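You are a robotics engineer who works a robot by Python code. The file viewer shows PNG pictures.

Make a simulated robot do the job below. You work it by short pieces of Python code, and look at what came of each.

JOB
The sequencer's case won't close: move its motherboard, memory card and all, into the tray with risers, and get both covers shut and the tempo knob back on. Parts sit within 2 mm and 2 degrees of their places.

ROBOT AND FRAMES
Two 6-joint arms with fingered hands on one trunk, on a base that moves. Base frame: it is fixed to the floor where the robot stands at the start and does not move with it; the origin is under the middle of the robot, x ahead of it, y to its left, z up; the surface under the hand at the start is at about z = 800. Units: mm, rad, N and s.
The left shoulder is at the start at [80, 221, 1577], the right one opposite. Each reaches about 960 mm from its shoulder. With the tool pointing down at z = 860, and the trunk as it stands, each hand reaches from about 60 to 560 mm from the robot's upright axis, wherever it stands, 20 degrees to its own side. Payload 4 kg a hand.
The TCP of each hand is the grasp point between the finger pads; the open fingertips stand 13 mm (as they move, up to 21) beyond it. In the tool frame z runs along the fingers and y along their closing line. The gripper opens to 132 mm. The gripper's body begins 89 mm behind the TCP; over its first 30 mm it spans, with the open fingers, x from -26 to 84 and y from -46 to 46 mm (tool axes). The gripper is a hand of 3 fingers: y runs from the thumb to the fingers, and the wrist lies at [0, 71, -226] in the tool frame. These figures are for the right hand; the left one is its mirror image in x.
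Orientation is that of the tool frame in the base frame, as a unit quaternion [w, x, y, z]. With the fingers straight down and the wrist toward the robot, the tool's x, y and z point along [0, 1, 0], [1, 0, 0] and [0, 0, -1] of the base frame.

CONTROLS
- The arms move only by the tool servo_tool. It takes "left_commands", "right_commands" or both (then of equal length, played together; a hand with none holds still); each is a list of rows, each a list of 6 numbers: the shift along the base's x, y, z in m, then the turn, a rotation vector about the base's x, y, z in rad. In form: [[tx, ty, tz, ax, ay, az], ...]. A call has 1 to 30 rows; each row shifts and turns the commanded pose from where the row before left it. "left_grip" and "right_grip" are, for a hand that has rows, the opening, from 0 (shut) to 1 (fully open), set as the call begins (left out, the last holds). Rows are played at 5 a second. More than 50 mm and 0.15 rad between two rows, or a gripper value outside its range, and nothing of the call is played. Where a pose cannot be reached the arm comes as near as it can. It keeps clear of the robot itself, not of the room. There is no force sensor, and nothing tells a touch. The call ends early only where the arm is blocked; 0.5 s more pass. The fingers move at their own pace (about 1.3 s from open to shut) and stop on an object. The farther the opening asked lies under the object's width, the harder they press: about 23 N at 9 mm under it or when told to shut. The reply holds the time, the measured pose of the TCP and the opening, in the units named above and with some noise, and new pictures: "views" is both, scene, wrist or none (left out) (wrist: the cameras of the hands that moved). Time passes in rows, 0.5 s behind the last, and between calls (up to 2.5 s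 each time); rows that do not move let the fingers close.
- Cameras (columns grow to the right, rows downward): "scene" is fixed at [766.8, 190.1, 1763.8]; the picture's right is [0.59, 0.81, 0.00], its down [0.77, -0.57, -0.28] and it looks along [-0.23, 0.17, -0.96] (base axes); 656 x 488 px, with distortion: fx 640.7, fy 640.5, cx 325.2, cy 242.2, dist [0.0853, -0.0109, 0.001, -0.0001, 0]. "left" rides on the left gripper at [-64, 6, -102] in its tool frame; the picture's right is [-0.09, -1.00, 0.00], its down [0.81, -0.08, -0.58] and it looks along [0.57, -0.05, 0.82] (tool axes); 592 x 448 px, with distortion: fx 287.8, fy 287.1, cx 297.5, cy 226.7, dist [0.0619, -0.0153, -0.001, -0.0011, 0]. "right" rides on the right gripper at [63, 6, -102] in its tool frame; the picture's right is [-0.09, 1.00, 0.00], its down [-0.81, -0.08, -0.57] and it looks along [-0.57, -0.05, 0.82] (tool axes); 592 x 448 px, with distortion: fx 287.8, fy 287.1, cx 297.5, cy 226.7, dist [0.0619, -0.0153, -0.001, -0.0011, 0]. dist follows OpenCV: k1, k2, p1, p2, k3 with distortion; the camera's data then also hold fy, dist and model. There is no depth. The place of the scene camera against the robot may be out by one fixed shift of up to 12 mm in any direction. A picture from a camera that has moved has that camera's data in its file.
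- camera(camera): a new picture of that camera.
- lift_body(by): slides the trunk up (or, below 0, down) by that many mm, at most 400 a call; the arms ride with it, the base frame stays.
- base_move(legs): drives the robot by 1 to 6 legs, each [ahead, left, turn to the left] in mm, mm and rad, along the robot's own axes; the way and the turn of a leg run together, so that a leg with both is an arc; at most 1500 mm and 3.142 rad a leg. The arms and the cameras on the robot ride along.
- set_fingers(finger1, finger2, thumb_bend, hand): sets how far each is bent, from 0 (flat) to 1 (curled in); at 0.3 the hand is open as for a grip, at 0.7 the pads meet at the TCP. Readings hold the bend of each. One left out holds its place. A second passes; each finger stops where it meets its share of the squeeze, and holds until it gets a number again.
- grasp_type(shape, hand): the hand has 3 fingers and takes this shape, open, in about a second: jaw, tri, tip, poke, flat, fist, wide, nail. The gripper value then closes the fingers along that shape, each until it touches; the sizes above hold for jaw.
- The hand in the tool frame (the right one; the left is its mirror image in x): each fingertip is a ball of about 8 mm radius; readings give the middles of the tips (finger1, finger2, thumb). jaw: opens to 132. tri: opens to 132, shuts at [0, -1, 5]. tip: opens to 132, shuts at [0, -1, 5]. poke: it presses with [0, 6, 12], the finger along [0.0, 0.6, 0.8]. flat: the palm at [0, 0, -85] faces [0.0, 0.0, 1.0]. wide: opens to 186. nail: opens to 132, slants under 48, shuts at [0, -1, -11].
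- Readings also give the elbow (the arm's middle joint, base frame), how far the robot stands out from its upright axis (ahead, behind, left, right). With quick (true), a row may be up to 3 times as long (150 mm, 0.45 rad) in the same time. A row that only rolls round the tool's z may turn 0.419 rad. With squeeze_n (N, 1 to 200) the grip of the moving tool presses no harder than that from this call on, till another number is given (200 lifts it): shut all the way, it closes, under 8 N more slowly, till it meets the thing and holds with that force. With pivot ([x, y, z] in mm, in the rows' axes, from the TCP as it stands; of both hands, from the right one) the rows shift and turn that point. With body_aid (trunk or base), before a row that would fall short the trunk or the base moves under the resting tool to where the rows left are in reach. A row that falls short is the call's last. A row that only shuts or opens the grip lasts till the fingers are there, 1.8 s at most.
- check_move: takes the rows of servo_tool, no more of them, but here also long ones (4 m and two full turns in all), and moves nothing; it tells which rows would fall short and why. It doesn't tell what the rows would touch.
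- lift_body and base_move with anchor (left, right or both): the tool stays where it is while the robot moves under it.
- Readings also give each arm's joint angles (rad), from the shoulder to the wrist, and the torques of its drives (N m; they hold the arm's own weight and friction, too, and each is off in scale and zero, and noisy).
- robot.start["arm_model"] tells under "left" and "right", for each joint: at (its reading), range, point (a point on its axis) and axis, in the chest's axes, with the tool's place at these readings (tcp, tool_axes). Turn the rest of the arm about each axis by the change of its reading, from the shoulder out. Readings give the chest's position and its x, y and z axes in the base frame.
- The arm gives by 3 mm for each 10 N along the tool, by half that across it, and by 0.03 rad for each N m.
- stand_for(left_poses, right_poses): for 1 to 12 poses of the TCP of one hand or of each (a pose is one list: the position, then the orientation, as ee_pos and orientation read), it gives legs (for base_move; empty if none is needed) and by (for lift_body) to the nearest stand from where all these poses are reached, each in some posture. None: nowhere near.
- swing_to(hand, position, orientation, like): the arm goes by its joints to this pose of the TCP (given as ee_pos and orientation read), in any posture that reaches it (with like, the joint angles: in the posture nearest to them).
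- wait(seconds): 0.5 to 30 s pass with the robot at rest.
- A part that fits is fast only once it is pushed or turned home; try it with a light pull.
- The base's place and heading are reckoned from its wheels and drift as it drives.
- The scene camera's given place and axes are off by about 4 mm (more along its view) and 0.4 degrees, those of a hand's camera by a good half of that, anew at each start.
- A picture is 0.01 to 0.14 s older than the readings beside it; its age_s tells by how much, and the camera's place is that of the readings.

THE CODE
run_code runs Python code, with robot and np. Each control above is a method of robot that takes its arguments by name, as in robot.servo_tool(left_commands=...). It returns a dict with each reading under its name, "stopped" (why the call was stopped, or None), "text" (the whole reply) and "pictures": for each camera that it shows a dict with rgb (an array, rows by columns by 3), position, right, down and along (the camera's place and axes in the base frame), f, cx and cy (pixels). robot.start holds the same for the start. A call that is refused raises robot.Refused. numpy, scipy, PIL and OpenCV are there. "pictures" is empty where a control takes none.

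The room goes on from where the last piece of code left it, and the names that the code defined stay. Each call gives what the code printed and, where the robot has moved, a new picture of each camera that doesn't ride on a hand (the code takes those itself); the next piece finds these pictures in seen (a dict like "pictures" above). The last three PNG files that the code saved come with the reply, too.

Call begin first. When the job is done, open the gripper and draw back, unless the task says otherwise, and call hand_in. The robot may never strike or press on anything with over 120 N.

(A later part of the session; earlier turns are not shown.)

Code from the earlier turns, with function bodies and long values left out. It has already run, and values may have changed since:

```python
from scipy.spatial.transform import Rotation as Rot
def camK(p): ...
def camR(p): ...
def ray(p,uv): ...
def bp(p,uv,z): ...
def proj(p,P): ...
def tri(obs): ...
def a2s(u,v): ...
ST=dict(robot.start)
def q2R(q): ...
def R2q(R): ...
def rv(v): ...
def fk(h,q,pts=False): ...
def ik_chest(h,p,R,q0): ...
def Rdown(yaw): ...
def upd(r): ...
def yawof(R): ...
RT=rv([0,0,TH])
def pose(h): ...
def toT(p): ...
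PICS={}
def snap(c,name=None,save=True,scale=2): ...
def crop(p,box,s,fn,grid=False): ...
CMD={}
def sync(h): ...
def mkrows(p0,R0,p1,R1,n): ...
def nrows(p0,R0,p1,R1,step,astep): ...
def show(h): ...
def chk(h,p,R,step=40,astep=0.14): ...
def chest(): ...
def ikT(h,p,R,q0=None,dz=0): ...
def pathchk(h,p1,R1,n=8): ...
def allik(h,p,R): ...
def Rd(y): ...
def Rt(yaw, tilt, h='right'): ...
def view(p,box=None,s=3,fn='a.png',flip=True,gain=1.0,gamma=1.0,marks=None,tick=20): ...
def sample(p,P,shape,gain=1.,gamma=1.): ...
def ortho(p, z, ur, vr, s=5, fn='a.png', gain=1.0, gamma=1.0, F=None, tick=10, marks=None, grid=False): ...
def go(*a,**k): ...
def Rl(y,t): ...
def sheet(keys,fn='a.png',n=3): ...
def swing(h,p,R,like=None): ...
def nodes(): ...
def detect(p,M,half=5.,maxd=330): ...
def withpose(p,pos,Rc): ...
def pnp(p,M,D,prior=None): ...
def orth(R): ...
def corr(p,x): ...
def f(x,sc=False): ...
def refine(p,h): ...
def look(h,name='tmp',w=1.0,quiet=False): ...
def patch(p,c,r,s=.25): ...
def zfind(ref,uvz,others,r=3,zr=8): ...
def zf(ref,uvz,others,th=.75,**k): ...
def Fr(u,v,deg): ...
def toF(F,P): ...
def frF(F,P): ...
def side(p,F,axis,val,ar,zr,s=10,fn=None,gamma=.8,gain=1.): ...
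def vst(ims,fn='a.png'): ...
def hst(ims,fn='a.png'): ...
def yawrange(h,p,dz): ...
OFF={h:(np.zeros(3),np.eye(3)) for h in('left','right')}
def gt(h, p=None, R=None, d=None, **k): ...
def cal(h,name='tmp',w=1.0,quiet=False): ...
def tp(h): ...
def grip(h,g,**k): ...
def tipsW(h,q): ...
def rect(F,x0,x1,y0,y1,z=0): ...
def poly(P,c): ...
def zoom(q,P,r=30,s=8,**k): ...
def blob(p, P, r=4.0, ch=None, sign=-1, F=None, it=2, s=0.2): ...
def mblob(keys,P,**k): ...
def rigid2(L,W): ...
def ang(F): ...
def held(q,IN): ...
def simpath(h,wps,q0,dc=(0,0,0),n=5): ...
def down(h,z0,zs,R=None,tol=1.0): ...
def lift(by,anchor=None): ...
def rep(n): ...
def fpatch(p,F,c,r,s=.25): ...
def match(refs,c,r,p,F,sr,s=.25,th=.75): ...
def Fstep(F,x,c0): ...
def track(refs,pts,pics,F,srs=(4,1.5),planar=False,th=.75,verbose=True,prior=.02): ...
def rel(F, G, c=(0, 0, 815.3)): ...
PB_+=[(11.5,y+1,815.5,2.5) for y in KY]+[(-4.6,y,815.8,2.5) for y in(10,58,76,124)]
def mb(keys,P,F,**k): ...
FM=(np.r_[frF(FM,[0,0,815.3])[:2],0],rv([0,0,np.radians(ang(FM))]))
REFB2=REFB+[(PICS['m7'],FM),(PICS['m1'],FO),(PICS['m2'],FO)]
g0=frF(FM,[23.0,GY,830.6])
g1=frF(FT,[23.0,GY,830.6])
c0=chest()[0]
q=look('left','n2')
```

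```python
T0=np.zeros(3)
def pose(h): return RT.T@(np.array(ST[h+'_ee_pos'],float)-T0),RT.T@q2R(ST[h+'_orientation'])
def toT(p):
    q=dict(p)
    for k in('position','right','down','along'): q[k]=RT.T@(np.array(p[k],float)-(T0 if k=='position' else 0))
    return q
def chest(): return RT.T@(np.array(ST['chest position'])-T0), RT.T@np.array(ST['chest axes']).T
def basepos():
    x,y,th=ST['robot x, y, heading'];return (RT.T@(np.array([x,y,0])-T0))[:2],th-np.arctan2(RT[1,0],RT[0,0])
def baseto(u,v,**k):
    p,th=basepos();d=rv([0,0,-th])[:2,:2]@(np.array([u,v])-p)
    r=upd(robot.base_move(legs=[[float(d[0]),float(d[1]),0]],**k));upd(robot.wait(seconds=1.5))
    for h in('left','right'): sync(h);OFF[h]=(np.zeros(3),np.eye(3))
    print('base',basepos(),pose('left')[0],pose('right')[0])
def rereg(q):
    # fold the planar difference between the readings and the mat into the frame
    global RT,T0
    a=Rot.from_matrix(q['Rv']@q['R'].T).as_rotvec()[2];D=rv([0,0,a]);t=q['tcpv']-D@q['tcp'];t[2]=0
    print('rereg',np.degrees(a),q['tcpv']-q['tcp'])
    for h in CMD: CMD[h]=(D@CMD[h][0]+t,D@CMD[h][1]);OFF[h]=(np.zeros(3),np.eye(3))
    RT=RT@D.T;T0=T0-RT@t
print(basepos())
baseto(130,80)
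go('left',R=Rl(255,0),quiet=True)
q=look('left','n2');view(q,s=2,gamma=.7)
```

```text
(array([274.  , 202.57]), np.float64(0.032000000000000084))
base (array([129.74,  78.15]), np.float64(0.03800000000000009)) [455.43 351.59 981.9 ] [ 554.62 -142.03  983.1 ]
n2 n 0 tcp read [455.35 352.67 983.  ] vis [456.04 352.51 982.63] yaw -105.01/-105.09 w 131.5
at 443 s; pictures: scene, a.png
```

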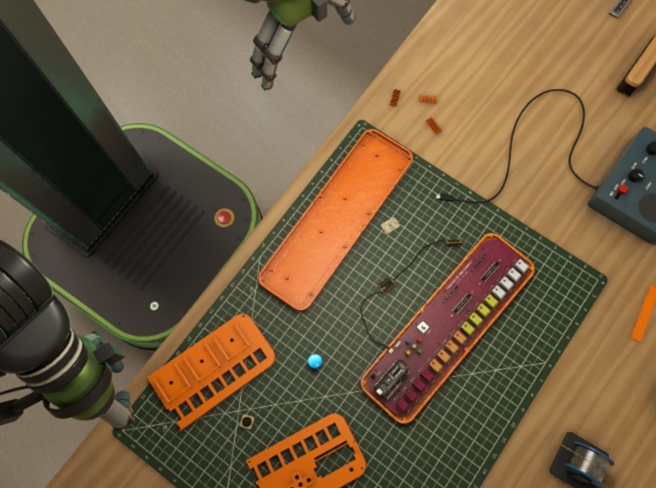

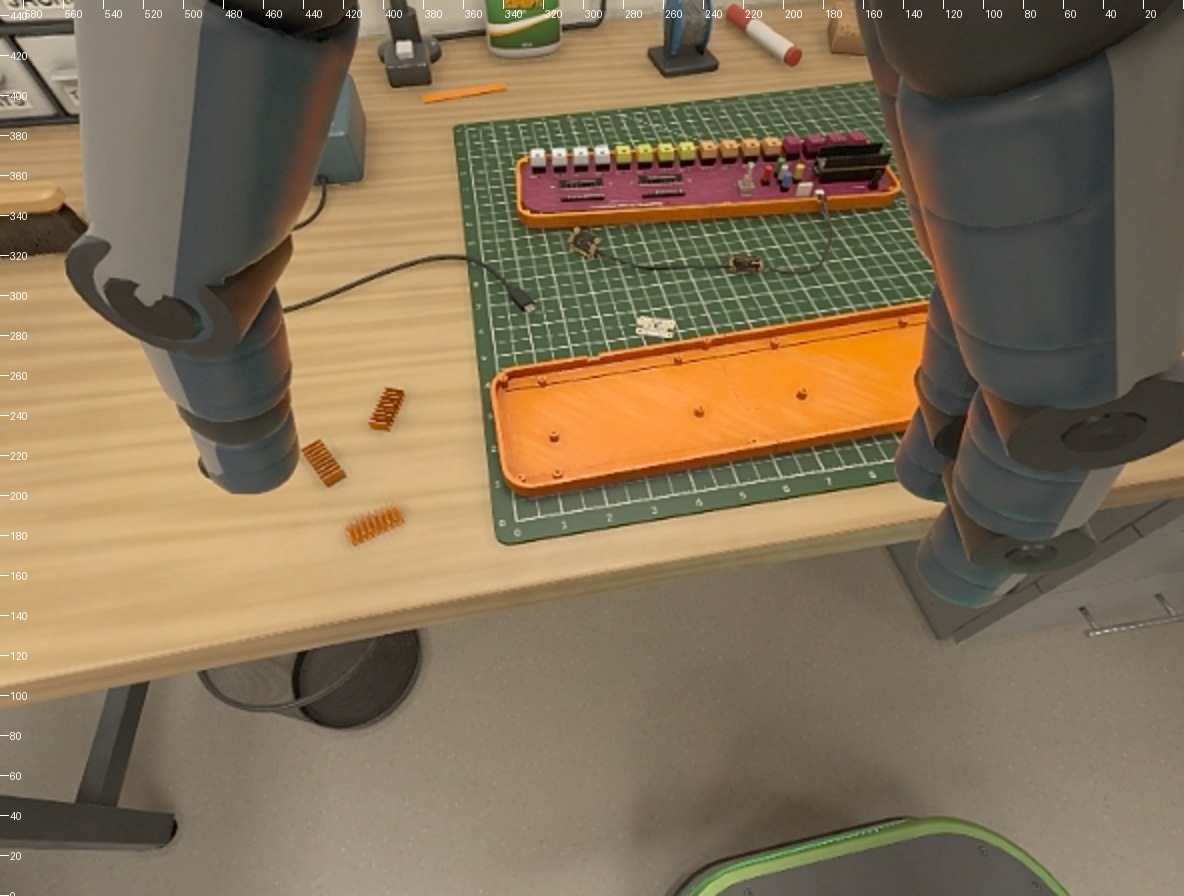

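```python
q=PICS['n2']
f=lambda x,y:(592-x/2-.5,448-y/2-.5)
print('drawer corner',bp(q,[f(943,640),f(955,642),f(1184,618),f(890,548)],0))
print('drawer corner z=60',bp(q,[f(943,640),f(955,642),f(1184,618),f(890,548)],60))
print('bin',bp(q,[f(355,726),f(420,660)],0))
print('base front',bp(q,[f(930,818),f(740,862)],250))
ortho(q,0,(200,1000),(-600,900),s=1,fn='a.png',tick=100,gamma=.7)
```

```text
drawer corner [[ 613.61 -316.84    0.  ]
 [ 607.19 -335.7     0.  ]
 [ 586.97 -755.25    0.  ]
 [ 797.18 -310.93    0.  ]]
drawer corner z=60 [[ 601.32 -279.15   60.  ]
 [ 595.25 -296.96   60.  ]
 [ 576.16 -693.3    60.  ]
 [ 774.73 -273.56   60.  ]]
bin [[645.53 728.92   0.  ]
 [733.87 622.6    0.  ]]
base front [[375.09 -34.74 250.  ]
 [368.9  198.56 250.  ]]
at 443 s; pictures: a.png
```

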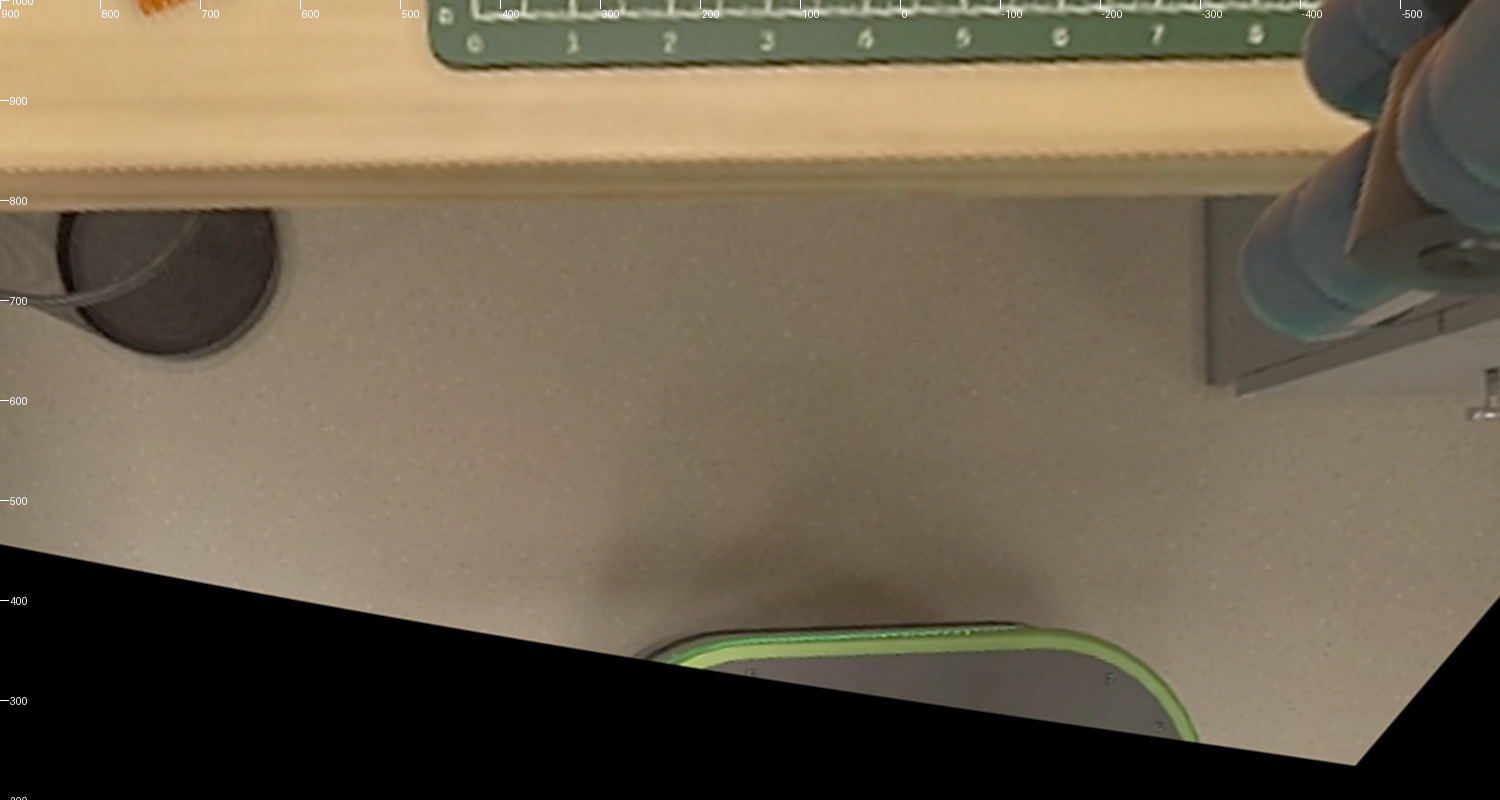

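```python
lift(24)
baseto(380,88)
go('left',[760,250,900],Rl(262,0),quiet=True)
q=look('left','n3')
ortho(q,816.2,(-55,55),(-165,165),s=4,fn='a.png',F=FM,grid=True)
```

```text
left [ 455.95  352.58 1007.7 ] [ 455.43  351.59 1005.9 ]
right [ 553.53 -141.48 1006.3 ] [ 554.62 -142.03 1007.1 ]
[ 133.52   78.85 1575.7 ] [-828.0, 12.0]
base (array([390.86,  86.99]), np.float64(0.03600000000000009)) [ 712.62  362.61 1008.  ] [ 812.59 -132.2  1005.6 ]
left pos [761.19 245.82 897.8 ] yaw -98.0 z [-0.    0.01 -1.  ] w 131.5 q [-0.478, -0.148, 0.0, 1.609, -0.67, -1.677, -1.269]
  err [ 1.19 -4.18 -2.2 ]
n3 n 203 tcp read [760.47 247.2  896.5 ] vis [760.78 246.09 897.36] yaw -97.90/-98.12 w 131.5
at 451 s; pictures: scene, a.png
```

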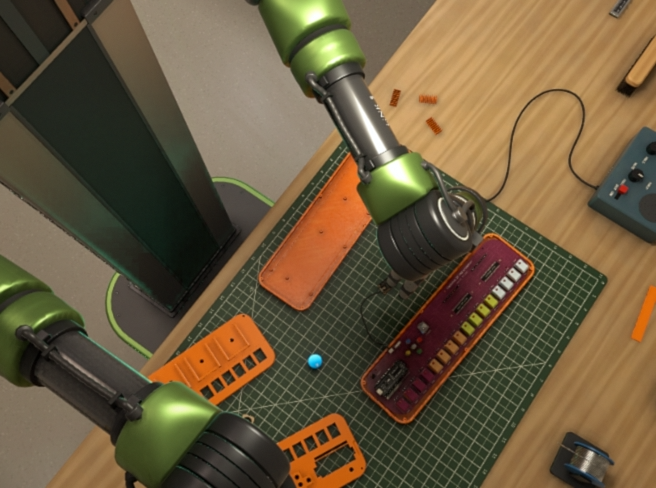

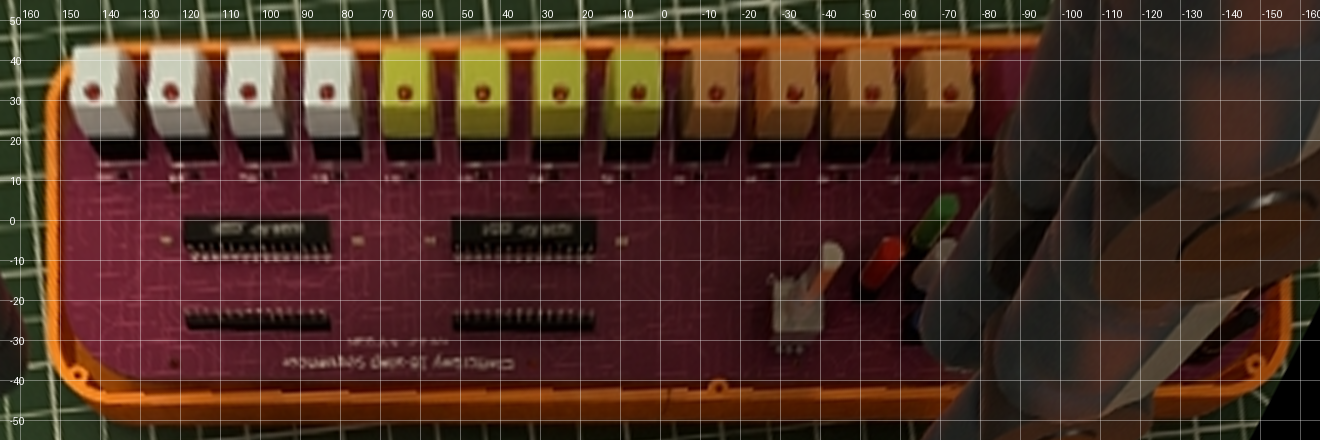

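```python
rereg(PICS['n3'])
RG=Rd(ang(FM));GY=-18.4
pg=frF(FM,[23.05,GY,830.4])
gt('left',[820,200,870],Rd(300),grip=.19,quiet=True)
gt('left',pg+[0,0,25],RG,step=15,astep=.1,quiet=True);q=cal('left','m8');print(ST['left_joint angles'])
F=track(REFB2,PB_,[q],FM);print(rel(F,FM))
gt('left',pg+[0,0,13],RG,step=3,quiet=True);q=cal('left','m9');print(toF(FM,tipsW('left',q)),ST['left_joint torques'])
view(q,s=2)
```

```text
rereg -0.21939491458391608 [ 0.31 -1.11  0.86]
left pos [822.24 197.8  870.3 ] yaw -60.0 z [-0.  0. -1.] w 34.2 q [-0.45, 0.185, 0.0, 1.148, -0.414, -1.902, -0.649]
  err [ 2.24 -2.2   0.3 ]
m8 n 112 tcp read [859.67 173.93 853.9 ] vis [860.64 173.64 853.95] yaw -5.46/-5.56 w 25.1
   off [-1.21  0.39  1.45] [-0.14 -0.06  0.18]
[-0.335, 0.417, 0.0, 0.757, 0.134, -1.861, 0.199]
track n [50] inl 49 med 0.12
(array([-0.01, -0.  , -0.07]), array([0.02, 0.03, 0.02]))
left pos [858.28 171.23 843.2 ] yaw -5.5 z [-0.  0. -1.] w 25.1 q [-0.337, 0.445, 0.0, 0.677, 0.134, -1.806, 0.192]
  err [ 0.06 -3.19 -1.65]
m9 n 98 tcp read [858.16 171.16 843.2 ] vis [859.6  173.05 842.98] yaw -5.46/-5.56 w 25.1
   off [-1.38  1.37  1.87] [-0.29 -0.11  0.36]
[[ 43.37 -31.41 837.53]
 [ 43.85  -6.91 838.09]
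 [  1.81 -18.68 839.01]] [-0.31, 20.22, 0.36, 3.79, -0.02, -0.84, 0.13]
at 459 s; pictures: scene, a.png
```

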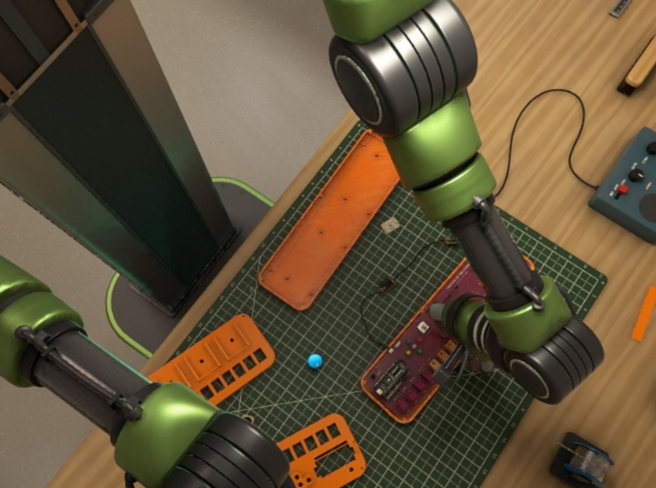

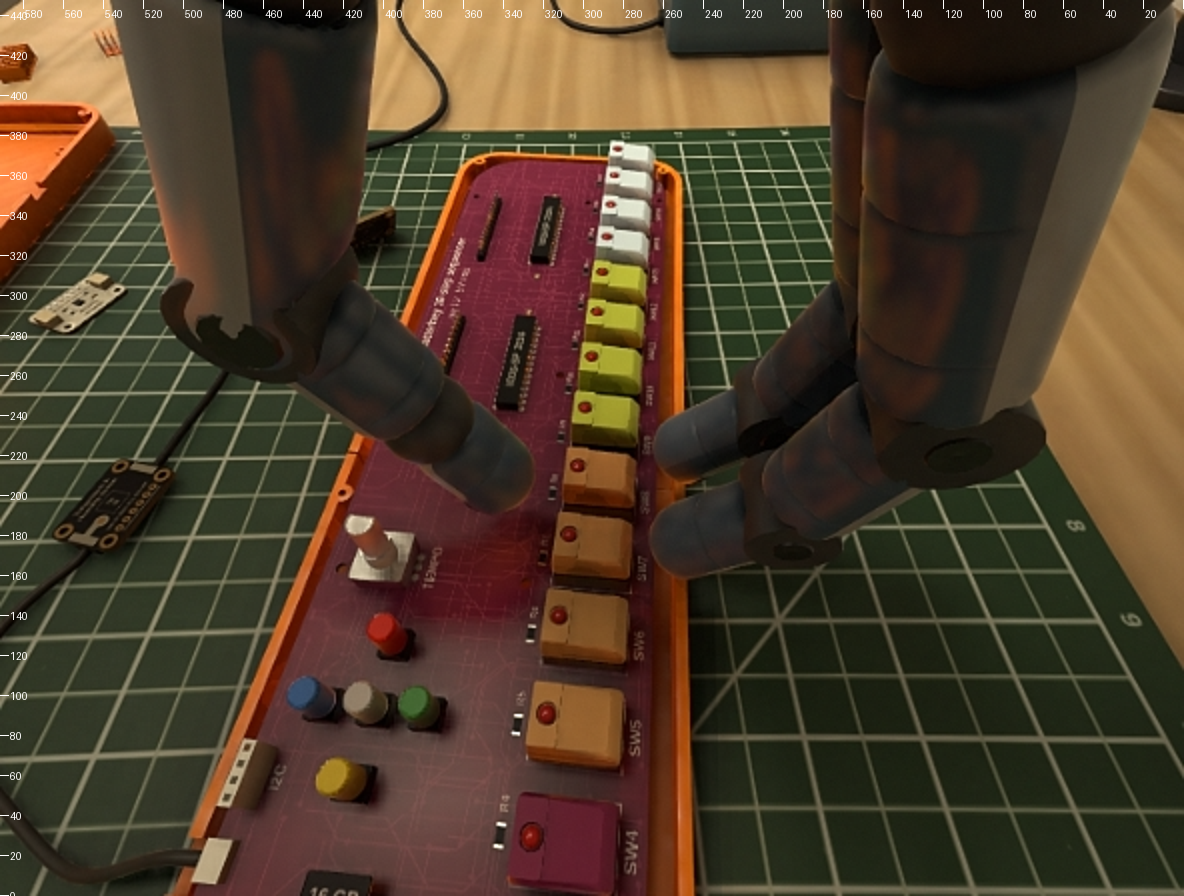

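```python
gt('left',pg+[0,0,6],RG,step=2,quiet=True);q=cal('left','m9',quiet=True);print(toF(FM,tipsW('left',q)),ST['left_joint torques'])
gt('left',pg+[0,0,2.2],RG,step=1.5,quiet=True);q=look('left','m10');print(toF(FM,tipsW('left',q)),ST['left_joint torques'])
grip('left',0,squeeze_n=2)
q=look('left','m11');print(toF(FM,tipsW('left',q)),ST['left_joint torques'],ST['left_bend'])
REFB2+=[(PICS['m10'],FM),(PICS['m8'],FM)]
F=track(REFB2,PB_,[q],FM);print(rel(F,FM))
view(q,(180,100,420,300),s=5)
```

```text
left pos [858.47 173.48 836.  ] yaw -5.2 z [ 0. -0. -1.] w 25.1 q [-0.332, 0.463, 0.0, 0.625, 0.138, -1.77, 0.188]
  err [ 0.43 -1.92 -2.27]
[[ 43.4  -30.6  830.83]
 [ 43.7   -6.1  831.27]
 [  1.75 -18.17 832.17]] [-0.44, 20.58, 0.31, 3.74, -0.05, -0.84, 0.14]
m10 n 86 tcp read [857.34 175.52 834.9 ] vis [859.11 174.64 833.28] yaw -5.21/-5.15 w 25.1
[[ 42.83 -29.75 827.93]
 [ 43.13  -5.25 828.36]
 [  1.17 -17.31 829.27]] [-0.5, 20.56, 0.4, 3.77, -0.07, -0.83, 0.13]
left w 12.5 [[-11.8, 15.0, 6.6], [11.9, 14.5, 5.3], [0.1, -15.5, 4.1]] [0.66, 0.66, 0.66] t 463.9
m11 n 86 tcp read [858.28 173.54 833.3 ] vis [859.5  174.5  833.45] yaw -5.21/-5.13 w 12.5
[[ 38.14 -29.68 826.9 ]
 [ 38.33  -5.87 827.94]
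 [  7.58 -17.9  829.34]] [-0.72, 18.48, 0.25, 3.43, -0.05, -1.38, 0.15] [0.66, 0.65, 0.66]
track n [52] inl 51 med 0.09
(array([-0.98,  0.12, -0.04]), array([ 0.01,  0.03, -0.25]))
at 465 s; pictures: scene, a.png
```

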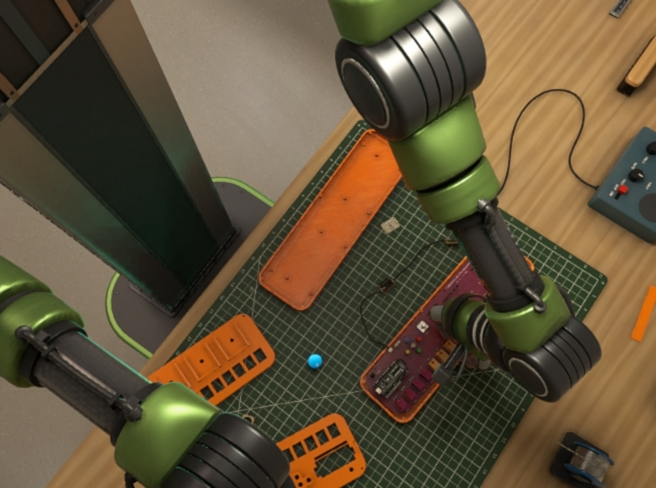

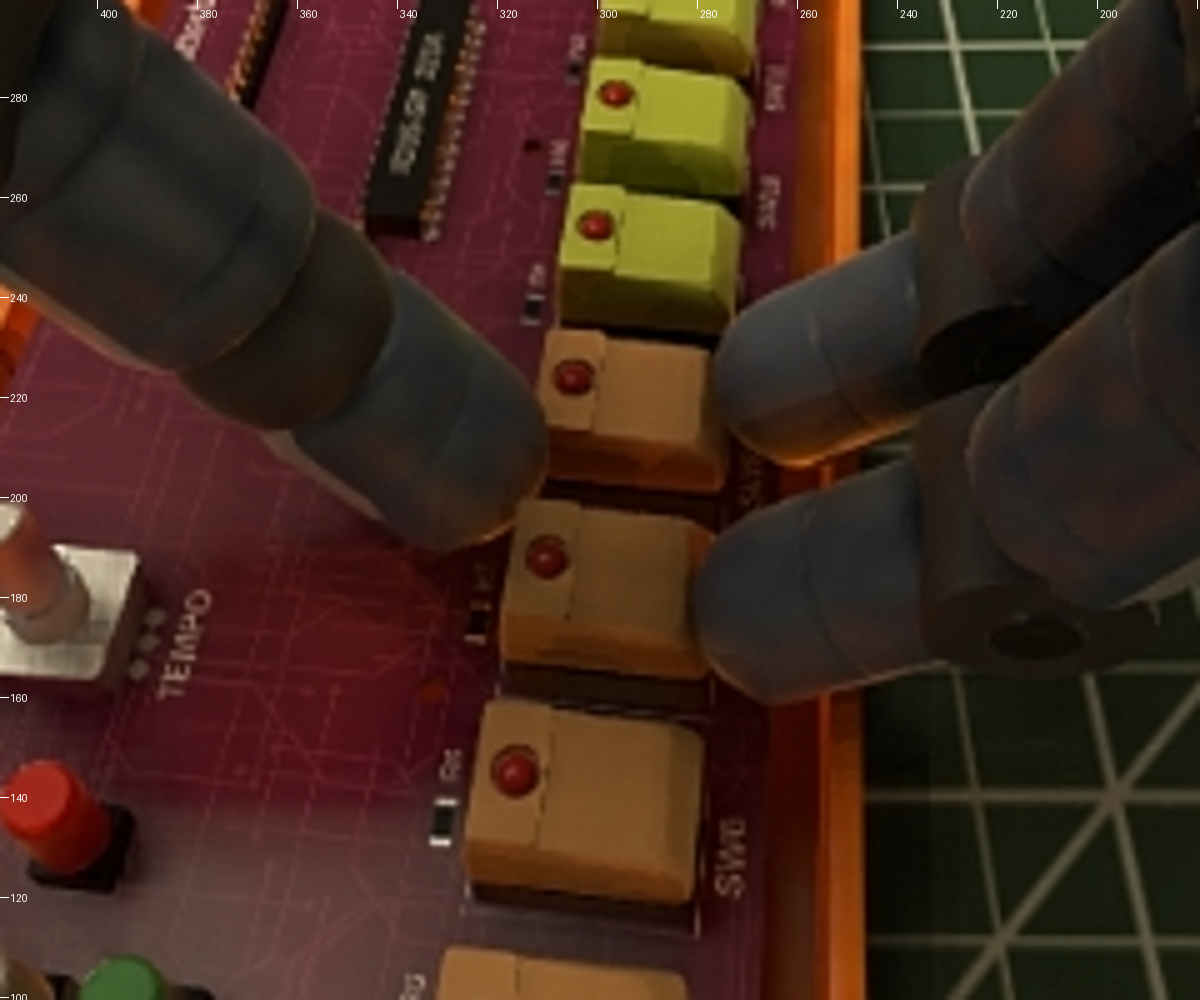

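```python
FM1=F
grip('left',.15)
q=look('left','m12',w=.5);print(toF(FM1,tipsW('left',q)),ST['left_joint torques'])
t0=ST['left_joint torques'][1]
for i in range(4):
    go('left',d=[-.5,0,-1.0] if i<2 else [0,0,-1],quiet=True)
    q=look('left','m12',w=.5,quiet=True);print(q['tcpv'],toF(FM1,tipsW('left',q)).ravel(),ST['left_joint torques'])
    if ST['left_joint torques'][1]<t0-1 or q['tcpv'][2]<830.6: break
F=track(REFB2,PB_,[q],FM1);print(rel(F,FM1))
```

```text
left w 20.2 [[-12.3, 18.0, 4.9], [12.2, 18.5, 5.4], [0.4, -19.4, 3.5]] [0.64, 0.64, 0.64] t 466.1
m12 n 85 tcp read [857.87 175.55 833.7 ] vis [859.16 174.64 833.31] yaw -5.21/-5.15 w 20.1
[[ 41.88 -29.99 828.52]
 [ 41.78  -5.69 826.95]
 [  4.38 -17.6  829.84]] [-0.22, 21.12, 0.61, 3.71, -0.02, -0.8, 0.11]
[858.68 174.33 832.77] [ 41.43 -30.35 827.98  41.33  -6.05 826.41   3.93 -17.96 829.31] [-0.42, 21.12, 0.19, 3.56, -0.01, -0.84, 0.12]
[858.47 174.09 831.98] [ 41.25 -30.61 827.2   41.15  -6.31 825.64   3.75 -18.22 828.51] [-0.26, 20.67, 0.57, 3.76, -0.05, -0.89, 0.09]
[858.74 174.57 830.36] [ 41.47 -30.1  825.56  41.36  -5.81 823.99   3.96 -17.72 826.92] [-0.23, 21.65, 0.17, 3.57, -0.08, -0.53, 0.1]
track n [56] inl 55 med 0.10
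(array([ 0.02, -0.03,  0.08]), array([-0.01, -0.03,  0.  ]))
at 470 s; pictures: scene
```

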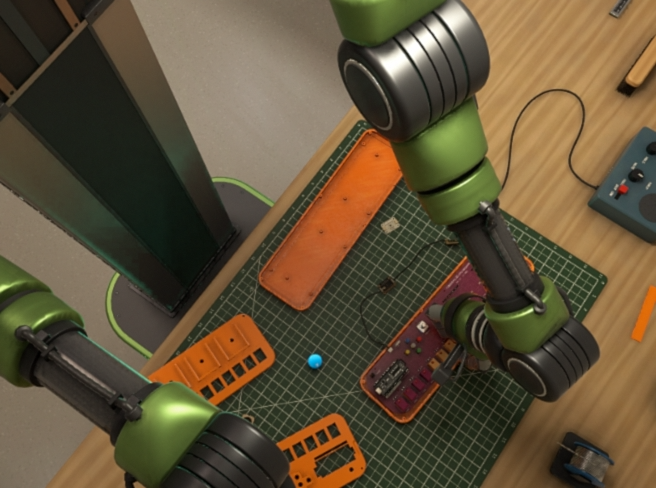

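```python
for sq in(2,7,15):
    grip('left',0,squeeze_n=sq)
    q=look('left','m13',w=.5,quiet=True);F=track(REFB2,PB_,[q],FM1);print(sq,q['tcpv'],rel(F,FM1),toF(F,tipsW('left',q)).ravel(),ST['left_joint torques'])
    if np.abs(rel(F,FM1)[1]).max()>2: break
view(q,(180,100,420,300),s=5)
```

```text
left w 14.0 [[-12.7, 14.6, 5.3], [11.5, 15.2, 4.9], [-0.4, -16.4, 4.0]] [0.65, 0.65, 0.66] t 470.6
track n [53] inl 52 med 0.09
2 [859.49 174.4  830.4 ] (array([-0.02, -0.01,  0.04]), array([-0.  ,  0.05, -0.  ])) [ 38.86 -30.62 825.22  39.25  -6.41 825.56   7.75 -18.57 826.4 ] [-0.52, 18.36, 0.34, 2.98, 0.0, -1.27, 0.11]
left w 15.4 [[-12.7, 14.6, 5.3], [12.5, 15.6, 4.9], [0.5, -14.7, 2.9]] [0.66, 0.66, 0.65] t 471.6
track n [52] inl 51 med 0.08
7 [859.36 174.37 830.22] (array([-0.03,  0.01,  0.07]), array([-0.02,  0.09, -0.  ])) [ 38.74 -30.68 825.03  39.52  -5.47 825.39   9.32 -17.73 827.28] [-0.52, 18.67, 0.4, 3.25, -0.06, -1.31, 0.15]
left w 15.0 [[-12.0, 14.0, 5.1], [12.5, 15.6, 4.9], [0.3, -14.5, 2.9]] [0.66, 0.66, 0.66] t 472.7
track n [53] inl 52 med 0.13
15 [859.09 174.4  829.98] (array([-0.31,  0.31,  0.07]), array([-0.01,  0.12, -0.11])) [ 38.2  -30.19 825.    39.52  -5.67 825.15   9.55 -18.22 827.06] [-0.35, 20.98, 0.53, 3.34, -0.13, -1.12, 0.11]
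at 473 s; pictures: scene, a.png
```

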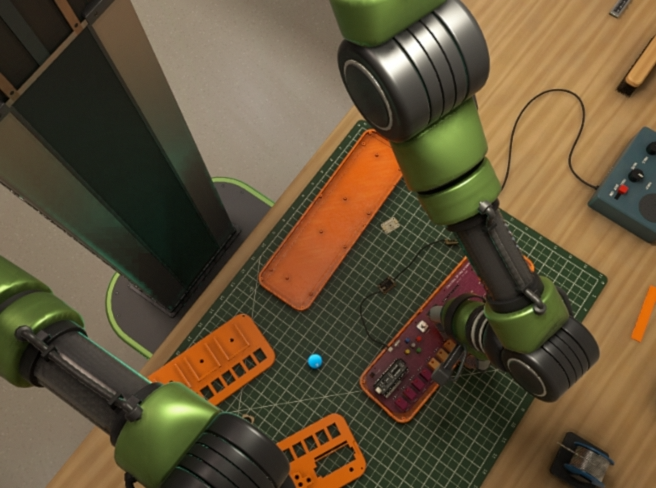

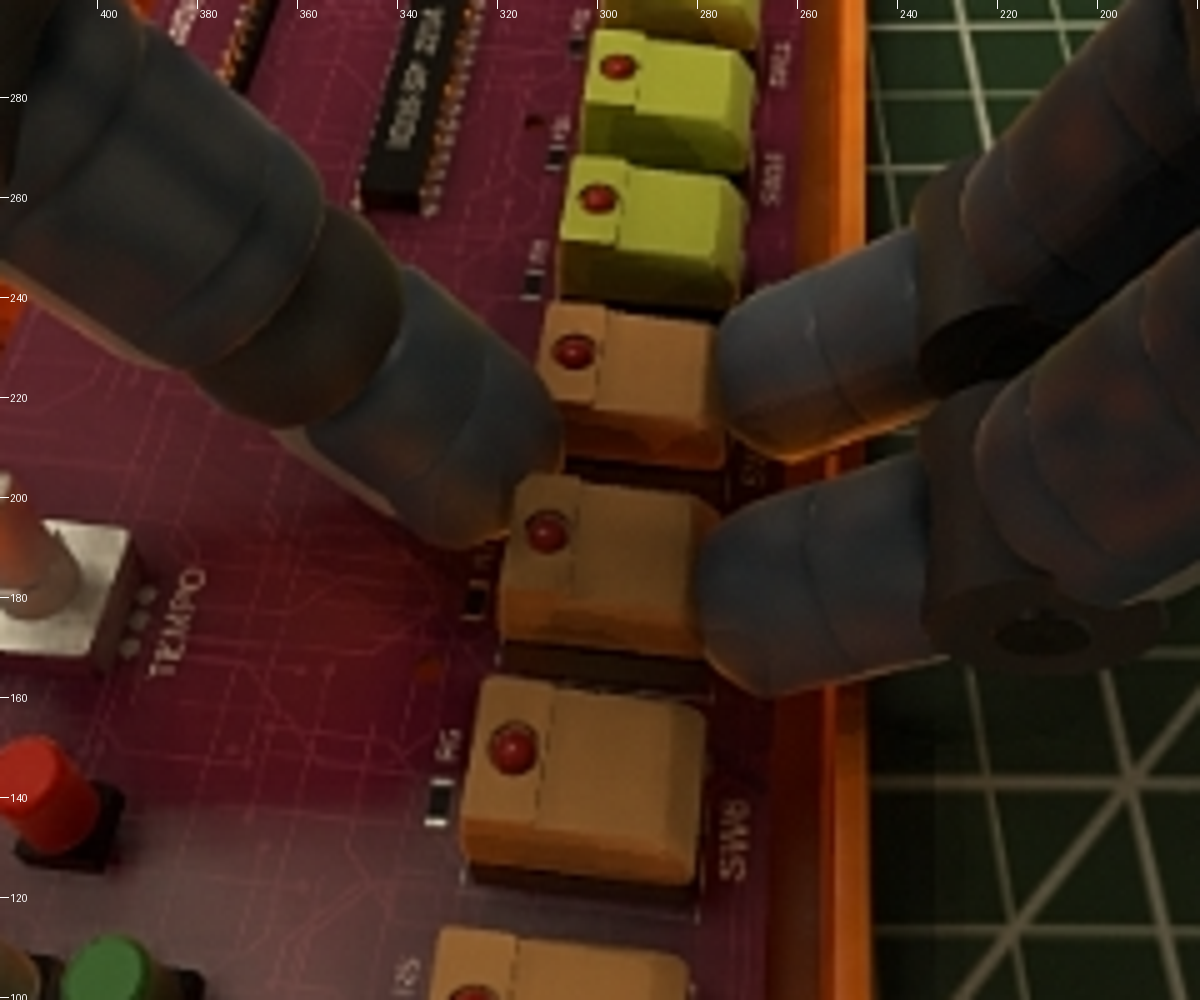

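```python
def inhand(q,F): return (q['Rv'].T@(F[0]-q['tcpv']),q['Rv'].T@F[1])
FM2=F;M_in0=inhand(q,F);M_in=M_in0
REFH=[(q,F)]
def boardnow(name='tmp',w=.7,upd_=True):
    global M_in
    q=look('left',name,w=w,quiet=True)
    F=track(REFH,PB_,[q],held(q,M_in),srs=(3,1.2),verbose=False)
    if upd_: M_in=inhand(q,F)
    d,r=rel(F,held(q,M_in0),(23,GY,825))
    print('n',q['n'],'tcp',q['tcpv'],'slip',d,r,'w',ST['left_grip_width'],'tq',ST['left_joint torques'][1],ST['left_joint torques'][3])
    return q,F
for dz in(2.5,2.5,4):
    go('left',d=[0,0,dz],step=1,quiet=True)
    q,F=boardnow('m14');print('   vs tray',rel(F,FM2))
view(q,s=2)
```

```text
n 81 tcp [857.79 174.67 831.42] slip [-0.2   0.22 -0.08] [-0.42 -0.37 -0.98] w 15.1 tq 21.64 3.9
   vs tray (array([-1.13,  0.69,  1.07]), array([-0.44, -0.35, -1.03]))
left pos [856.98 173.74 834.  ] yaw -5.2 z [ 0. -0. -1.] w 15.1 q [-0.332, 0.457, 0.0, 0.623, 0.138, -1.763, 0.187]
  err [ 0.11 -1.95 -2.68]
n 79 tcp [857.44 174.61 833.62] slip [-0.3   0.25 -0.11] [-0.97 -0.81 -1.5 ] w 15.1 tq 20.79 4.1
   vs tray (array([-1.33,  0.73,  2.88]), array([-1.  , -0.79, -1.55]))
n 86 tcp [858.58 174.61 838.3 ] slip [-0.32  0.27 -0.1 ] [-1.03 -0.9  -1.69] w 15.1 tq 21.23 3.88
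   vs tray (array([-0.14,  0.93,  7.51]), array([-1.08, -0.88, -1.75]))
at 479 s; pictures: scene, a.png
```

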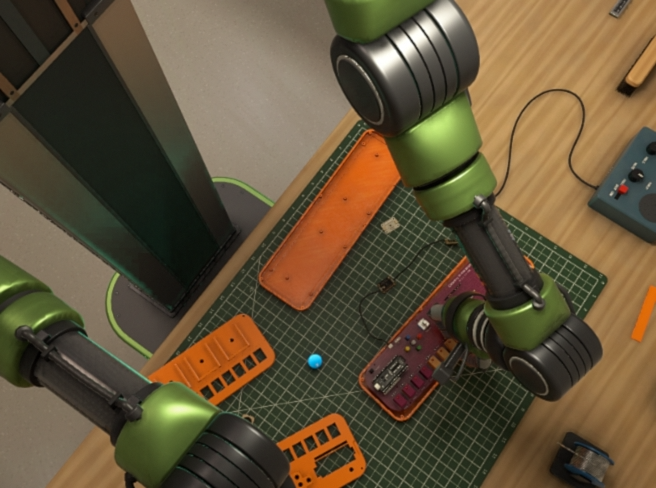

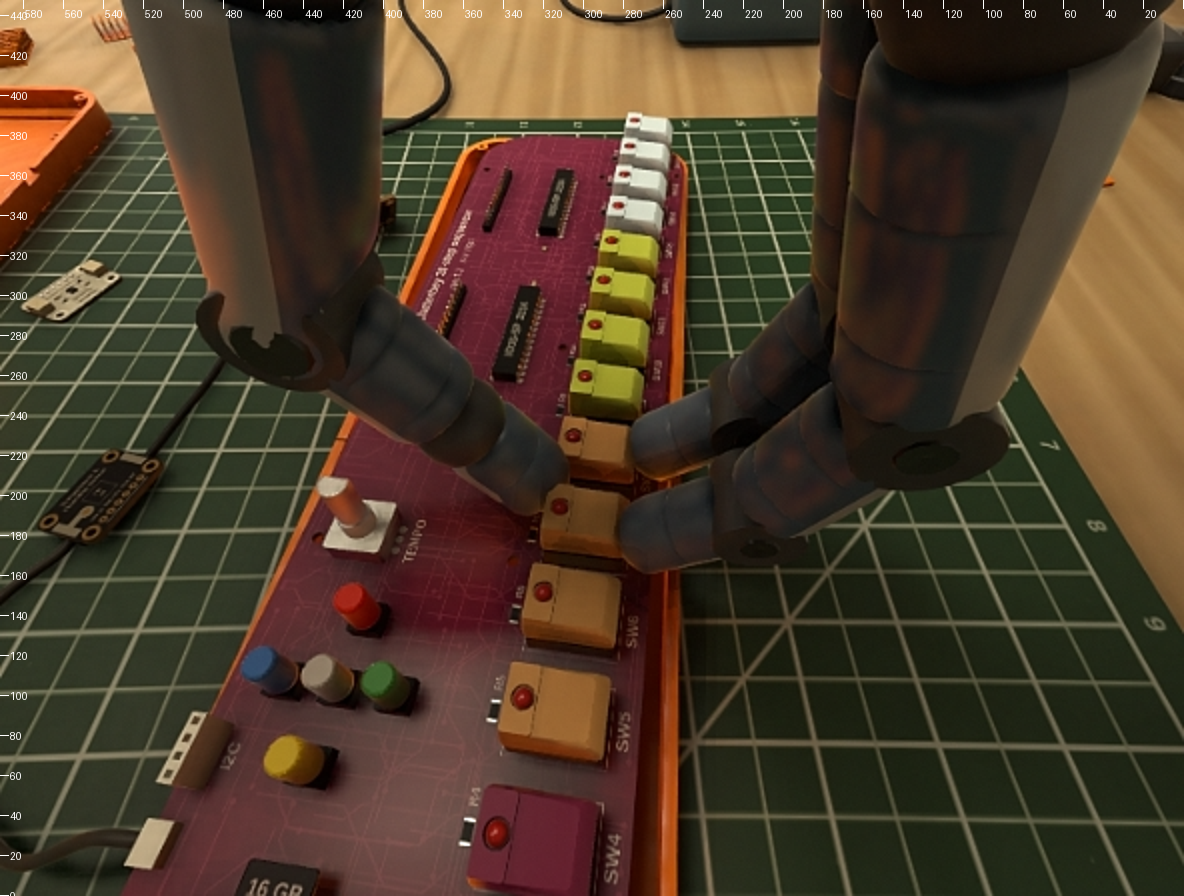

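```python
go('left',d=[0,0,17],step=2,quiet=True)
q,F=boardnow('m15');print(rel(F,FM2),ST['left_joint angles'])
sync('right');OFF['right']=(np.zeros(3),np.eye(3))
for p,R in [([770,20,880],Rt(135,35)),([765,30,885],Rt(125,35))]:
    print(pathchk('right',np.array(p,float),R))
try:
    go('right',[770,-30,900],Rt(135,25),step=12,astep=.06,quiet=True)
    go('right',[765,10,868],Rt(130,40),step=10,astep=.06,quiet=True)
except Exception as e: print(str(e)[:300])
q2=look('right','m16');q,F=boardnow('m15',w=0)
view(q2,(100,80,520,300),s=4,gamma=.7)
```

```text
n 84 tcp [858.53 174.89 856.4 ] slip [-0.33  0.27 -0.09] [-1.03 -0.93 -1.71] w 15.1 tq 20.98 4.25
(array([-0.26,  1.22, 25.62]), array([-1.06, -0.92, -1.78])) [-0.33, 0.398, 0.0, 0.799, 0.141, -1.878, 0.202]
(True, np.float64(0.4694640231428884), array([-0.6 , -0.43,  0.  ,  1.65, -0.95, -0.78, -0.94]), np.float64(4.716273036511279e-10))
(True, np.float64(0.5092906604928027), array([-0.77, -0.39,  0.  ,  1.65, -0.96, -1.06, -0.73]), np.float64(2.708204649562414e-11))
right pos [769.67 -26.62 901.4 ] yaw 135.2 z [ 0.29  0.3  -0.91] w 20.7 q [-0.419, -0.456, 0.0, 1.796, -0.731, -0.845, -1.386]
  err [-0.33  3.38  1.4 ]
m16 n 64 tcp read [765.21  11.83 869.8 ] vis [764.58  12.21 867.98] yaw 129.79/129.84 w 20.7
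n 83 tcp [858.54 174.85 856.46] slip [-0.34  0.28 -0.09] [-1.03 -0.97 -1.73] w 15.1 tq 20.34 4.4
at 489 s; pictures: scene, a.png
```

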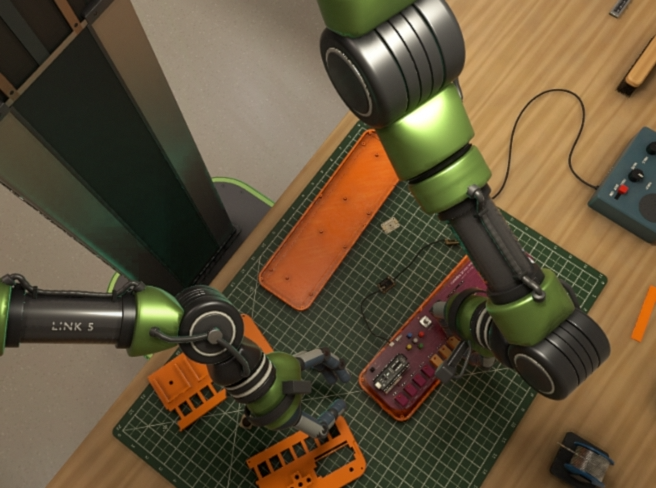

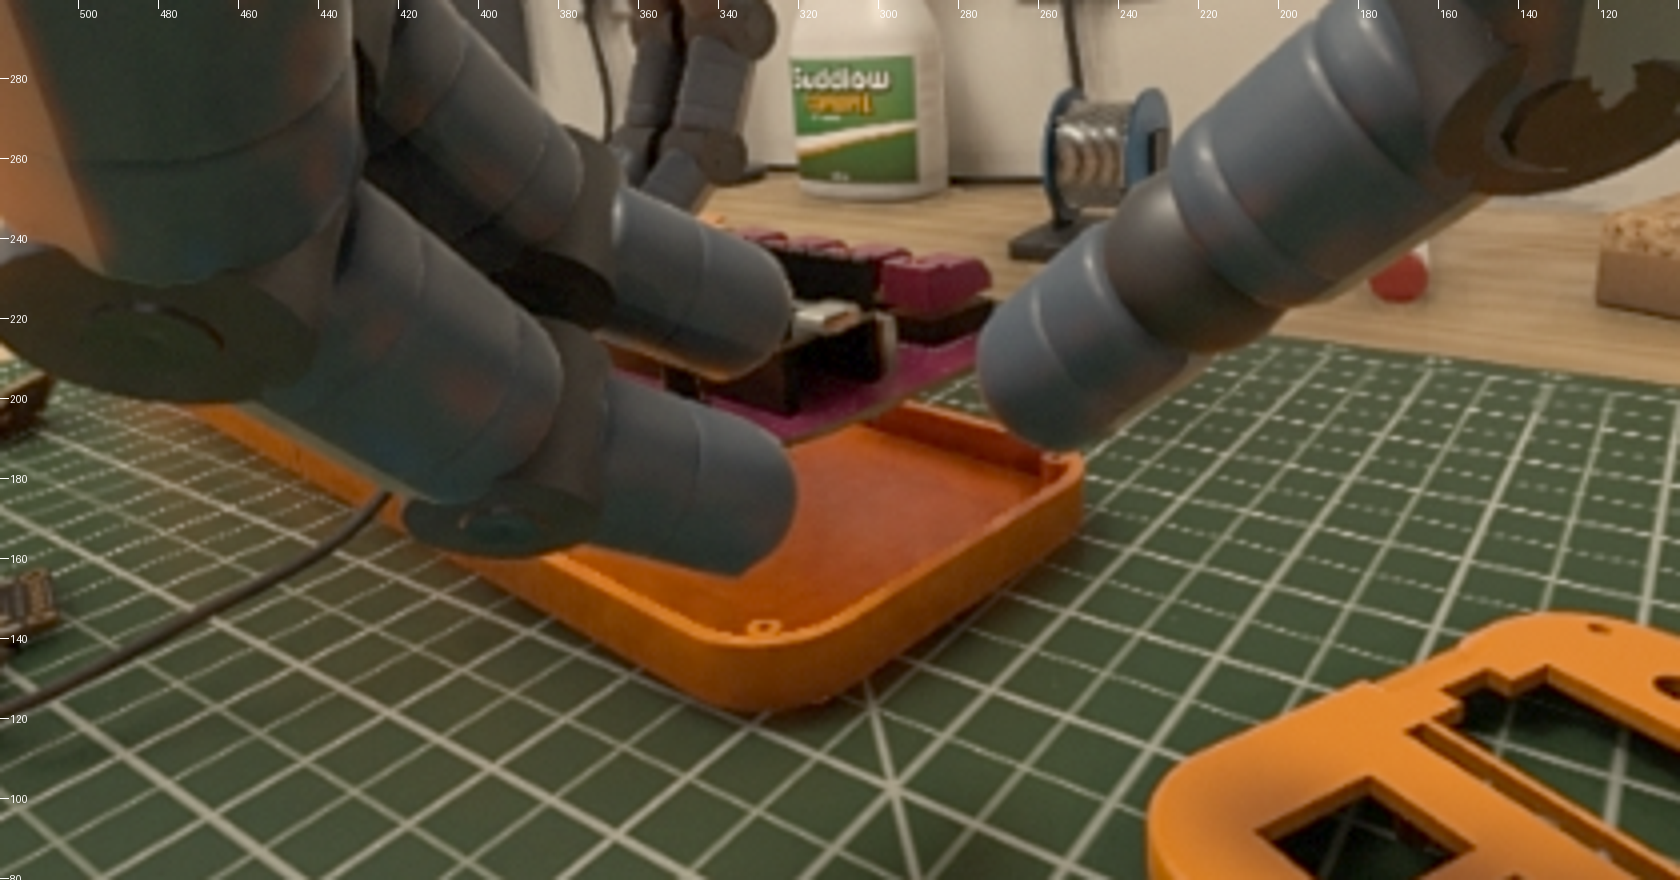

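```python
go('right',[750,-60,920],Rt(135,20),step=12,astep=.06,grip=1,quiet=True)
go('right',[740,-140,960],Rt(140,5),step=12,astep=.06,quiet=True)
cal('left',quiet=True)
gt('left',[850,180,855],Rd(325),step=6,astep=.04,quiet=True);q,F=boardnow()
gt('left',[835,188,855],Rd(295),step=6,astep=.04,quiet=True);q,F=boardnow('m17')
view(q,s=2)
```

```text
n 92 tcp [848.6  179.86 854.67] slip [-0.43  0.3  -0.22] [-1.49 -0.79 -1.46] w 14.7 tq 19.82 4.18
n 53 tcp [833.22 187.79 855.18] slip [-0.87  0.33 -0.54] [-0.12 -1.48 -1.41] w 13.7 tq 17.47 4.46
at 501 s; pictures: scene, a.png
```

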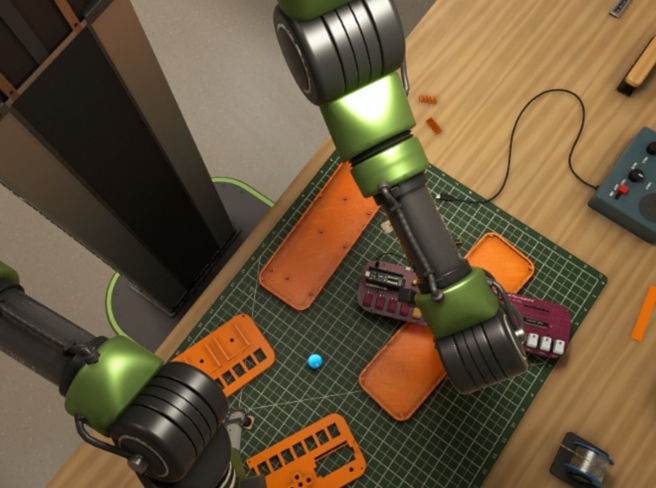

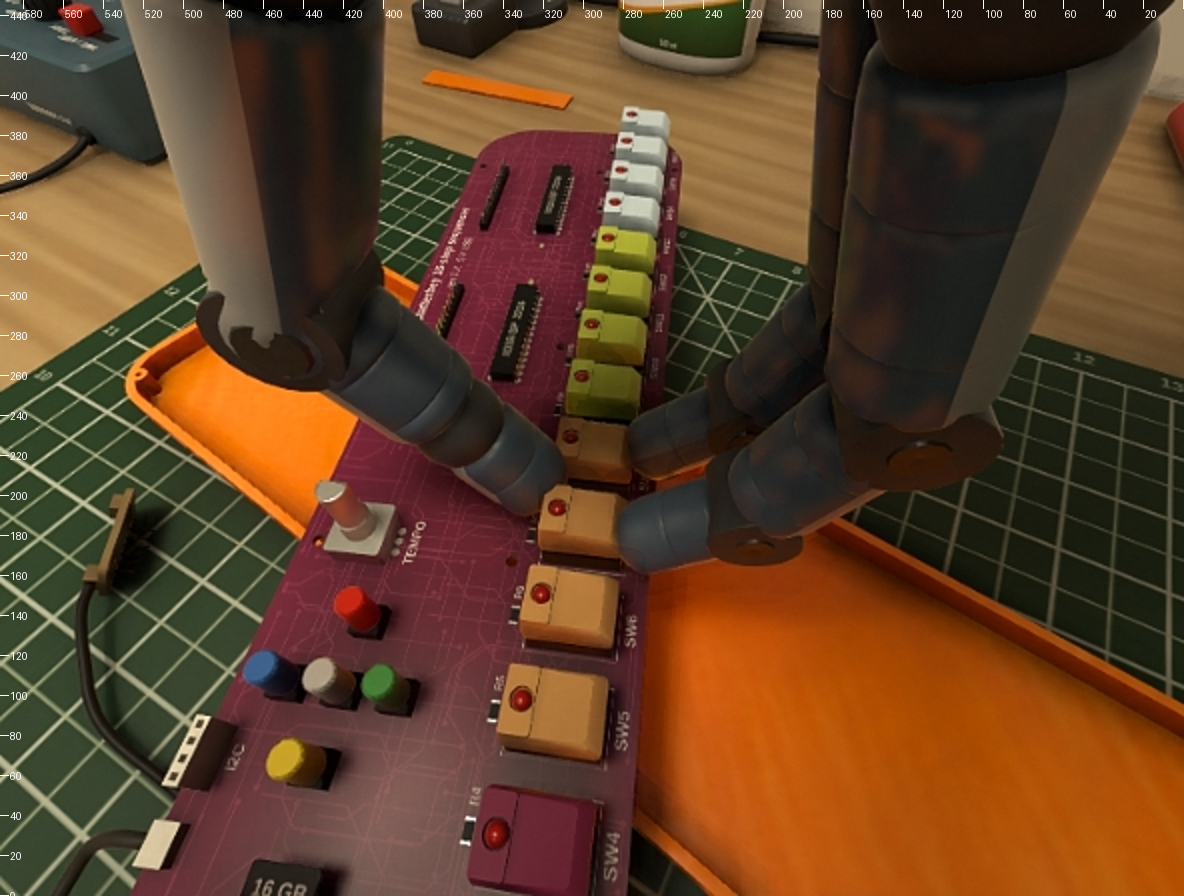

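```python
print(ST['left_fingertips'],ST['left_bend'])
q,F=boardnow(w=2)
gt('left',[826,191,850],Rd(282),step=4,astep=.03,quiet=True);q,F=boardnow();print(ST['left_fingertips'],ST['left_bend'])
gt('left',[812,196,850],Rd(267),step=4,astep=.03,quiet=True);q,F=boardnow('m18');print(ST['left_fingertips'],ST['left_bend'])
hst([view(PICS[k],(240,150,360,260),s=5,fn=None,gamma=.7) for k in('m15','m17','m18')])
```

```text
[[-11.9, 13.3, 5.9], [11.8, 13.9, 5.1], [0.3, -14.5, 2.9]] [0.67, 0.66, 0.66]
n 53 tcp [833.27 187.78 855.17] slip [-0.87  0.34 -0.54] [-0.12 -1.48 -1.41] w 13.7 tq 17.35 4.33
n 40 tcp [825.45 190.14 850.9 ] slip [-0.85  0.34 -0.54] [-0.2  -1.63 -1.51] w 13.7 tq 16.6 4.43
[[-11.9, 13.3, 5.9], [11.8, 13.9, 5.1], [0.3, -14.5, 2.9]] [0.67, 0.66, 0.66]
n 52 tcp [810.24 196.53 848.59] slip [-0.84  0.35 -0.52] [-0.21 -1.7  -1.54] w 13.7 tq 13.82 4.93
[[-11.9, 13.3, 5.9], [11.8, 13.9, 5.1], [0.3, -14.5, 2.9]] [0.67, 0.66, 0.66]
at 509 s; pictures: scene, a.png
```

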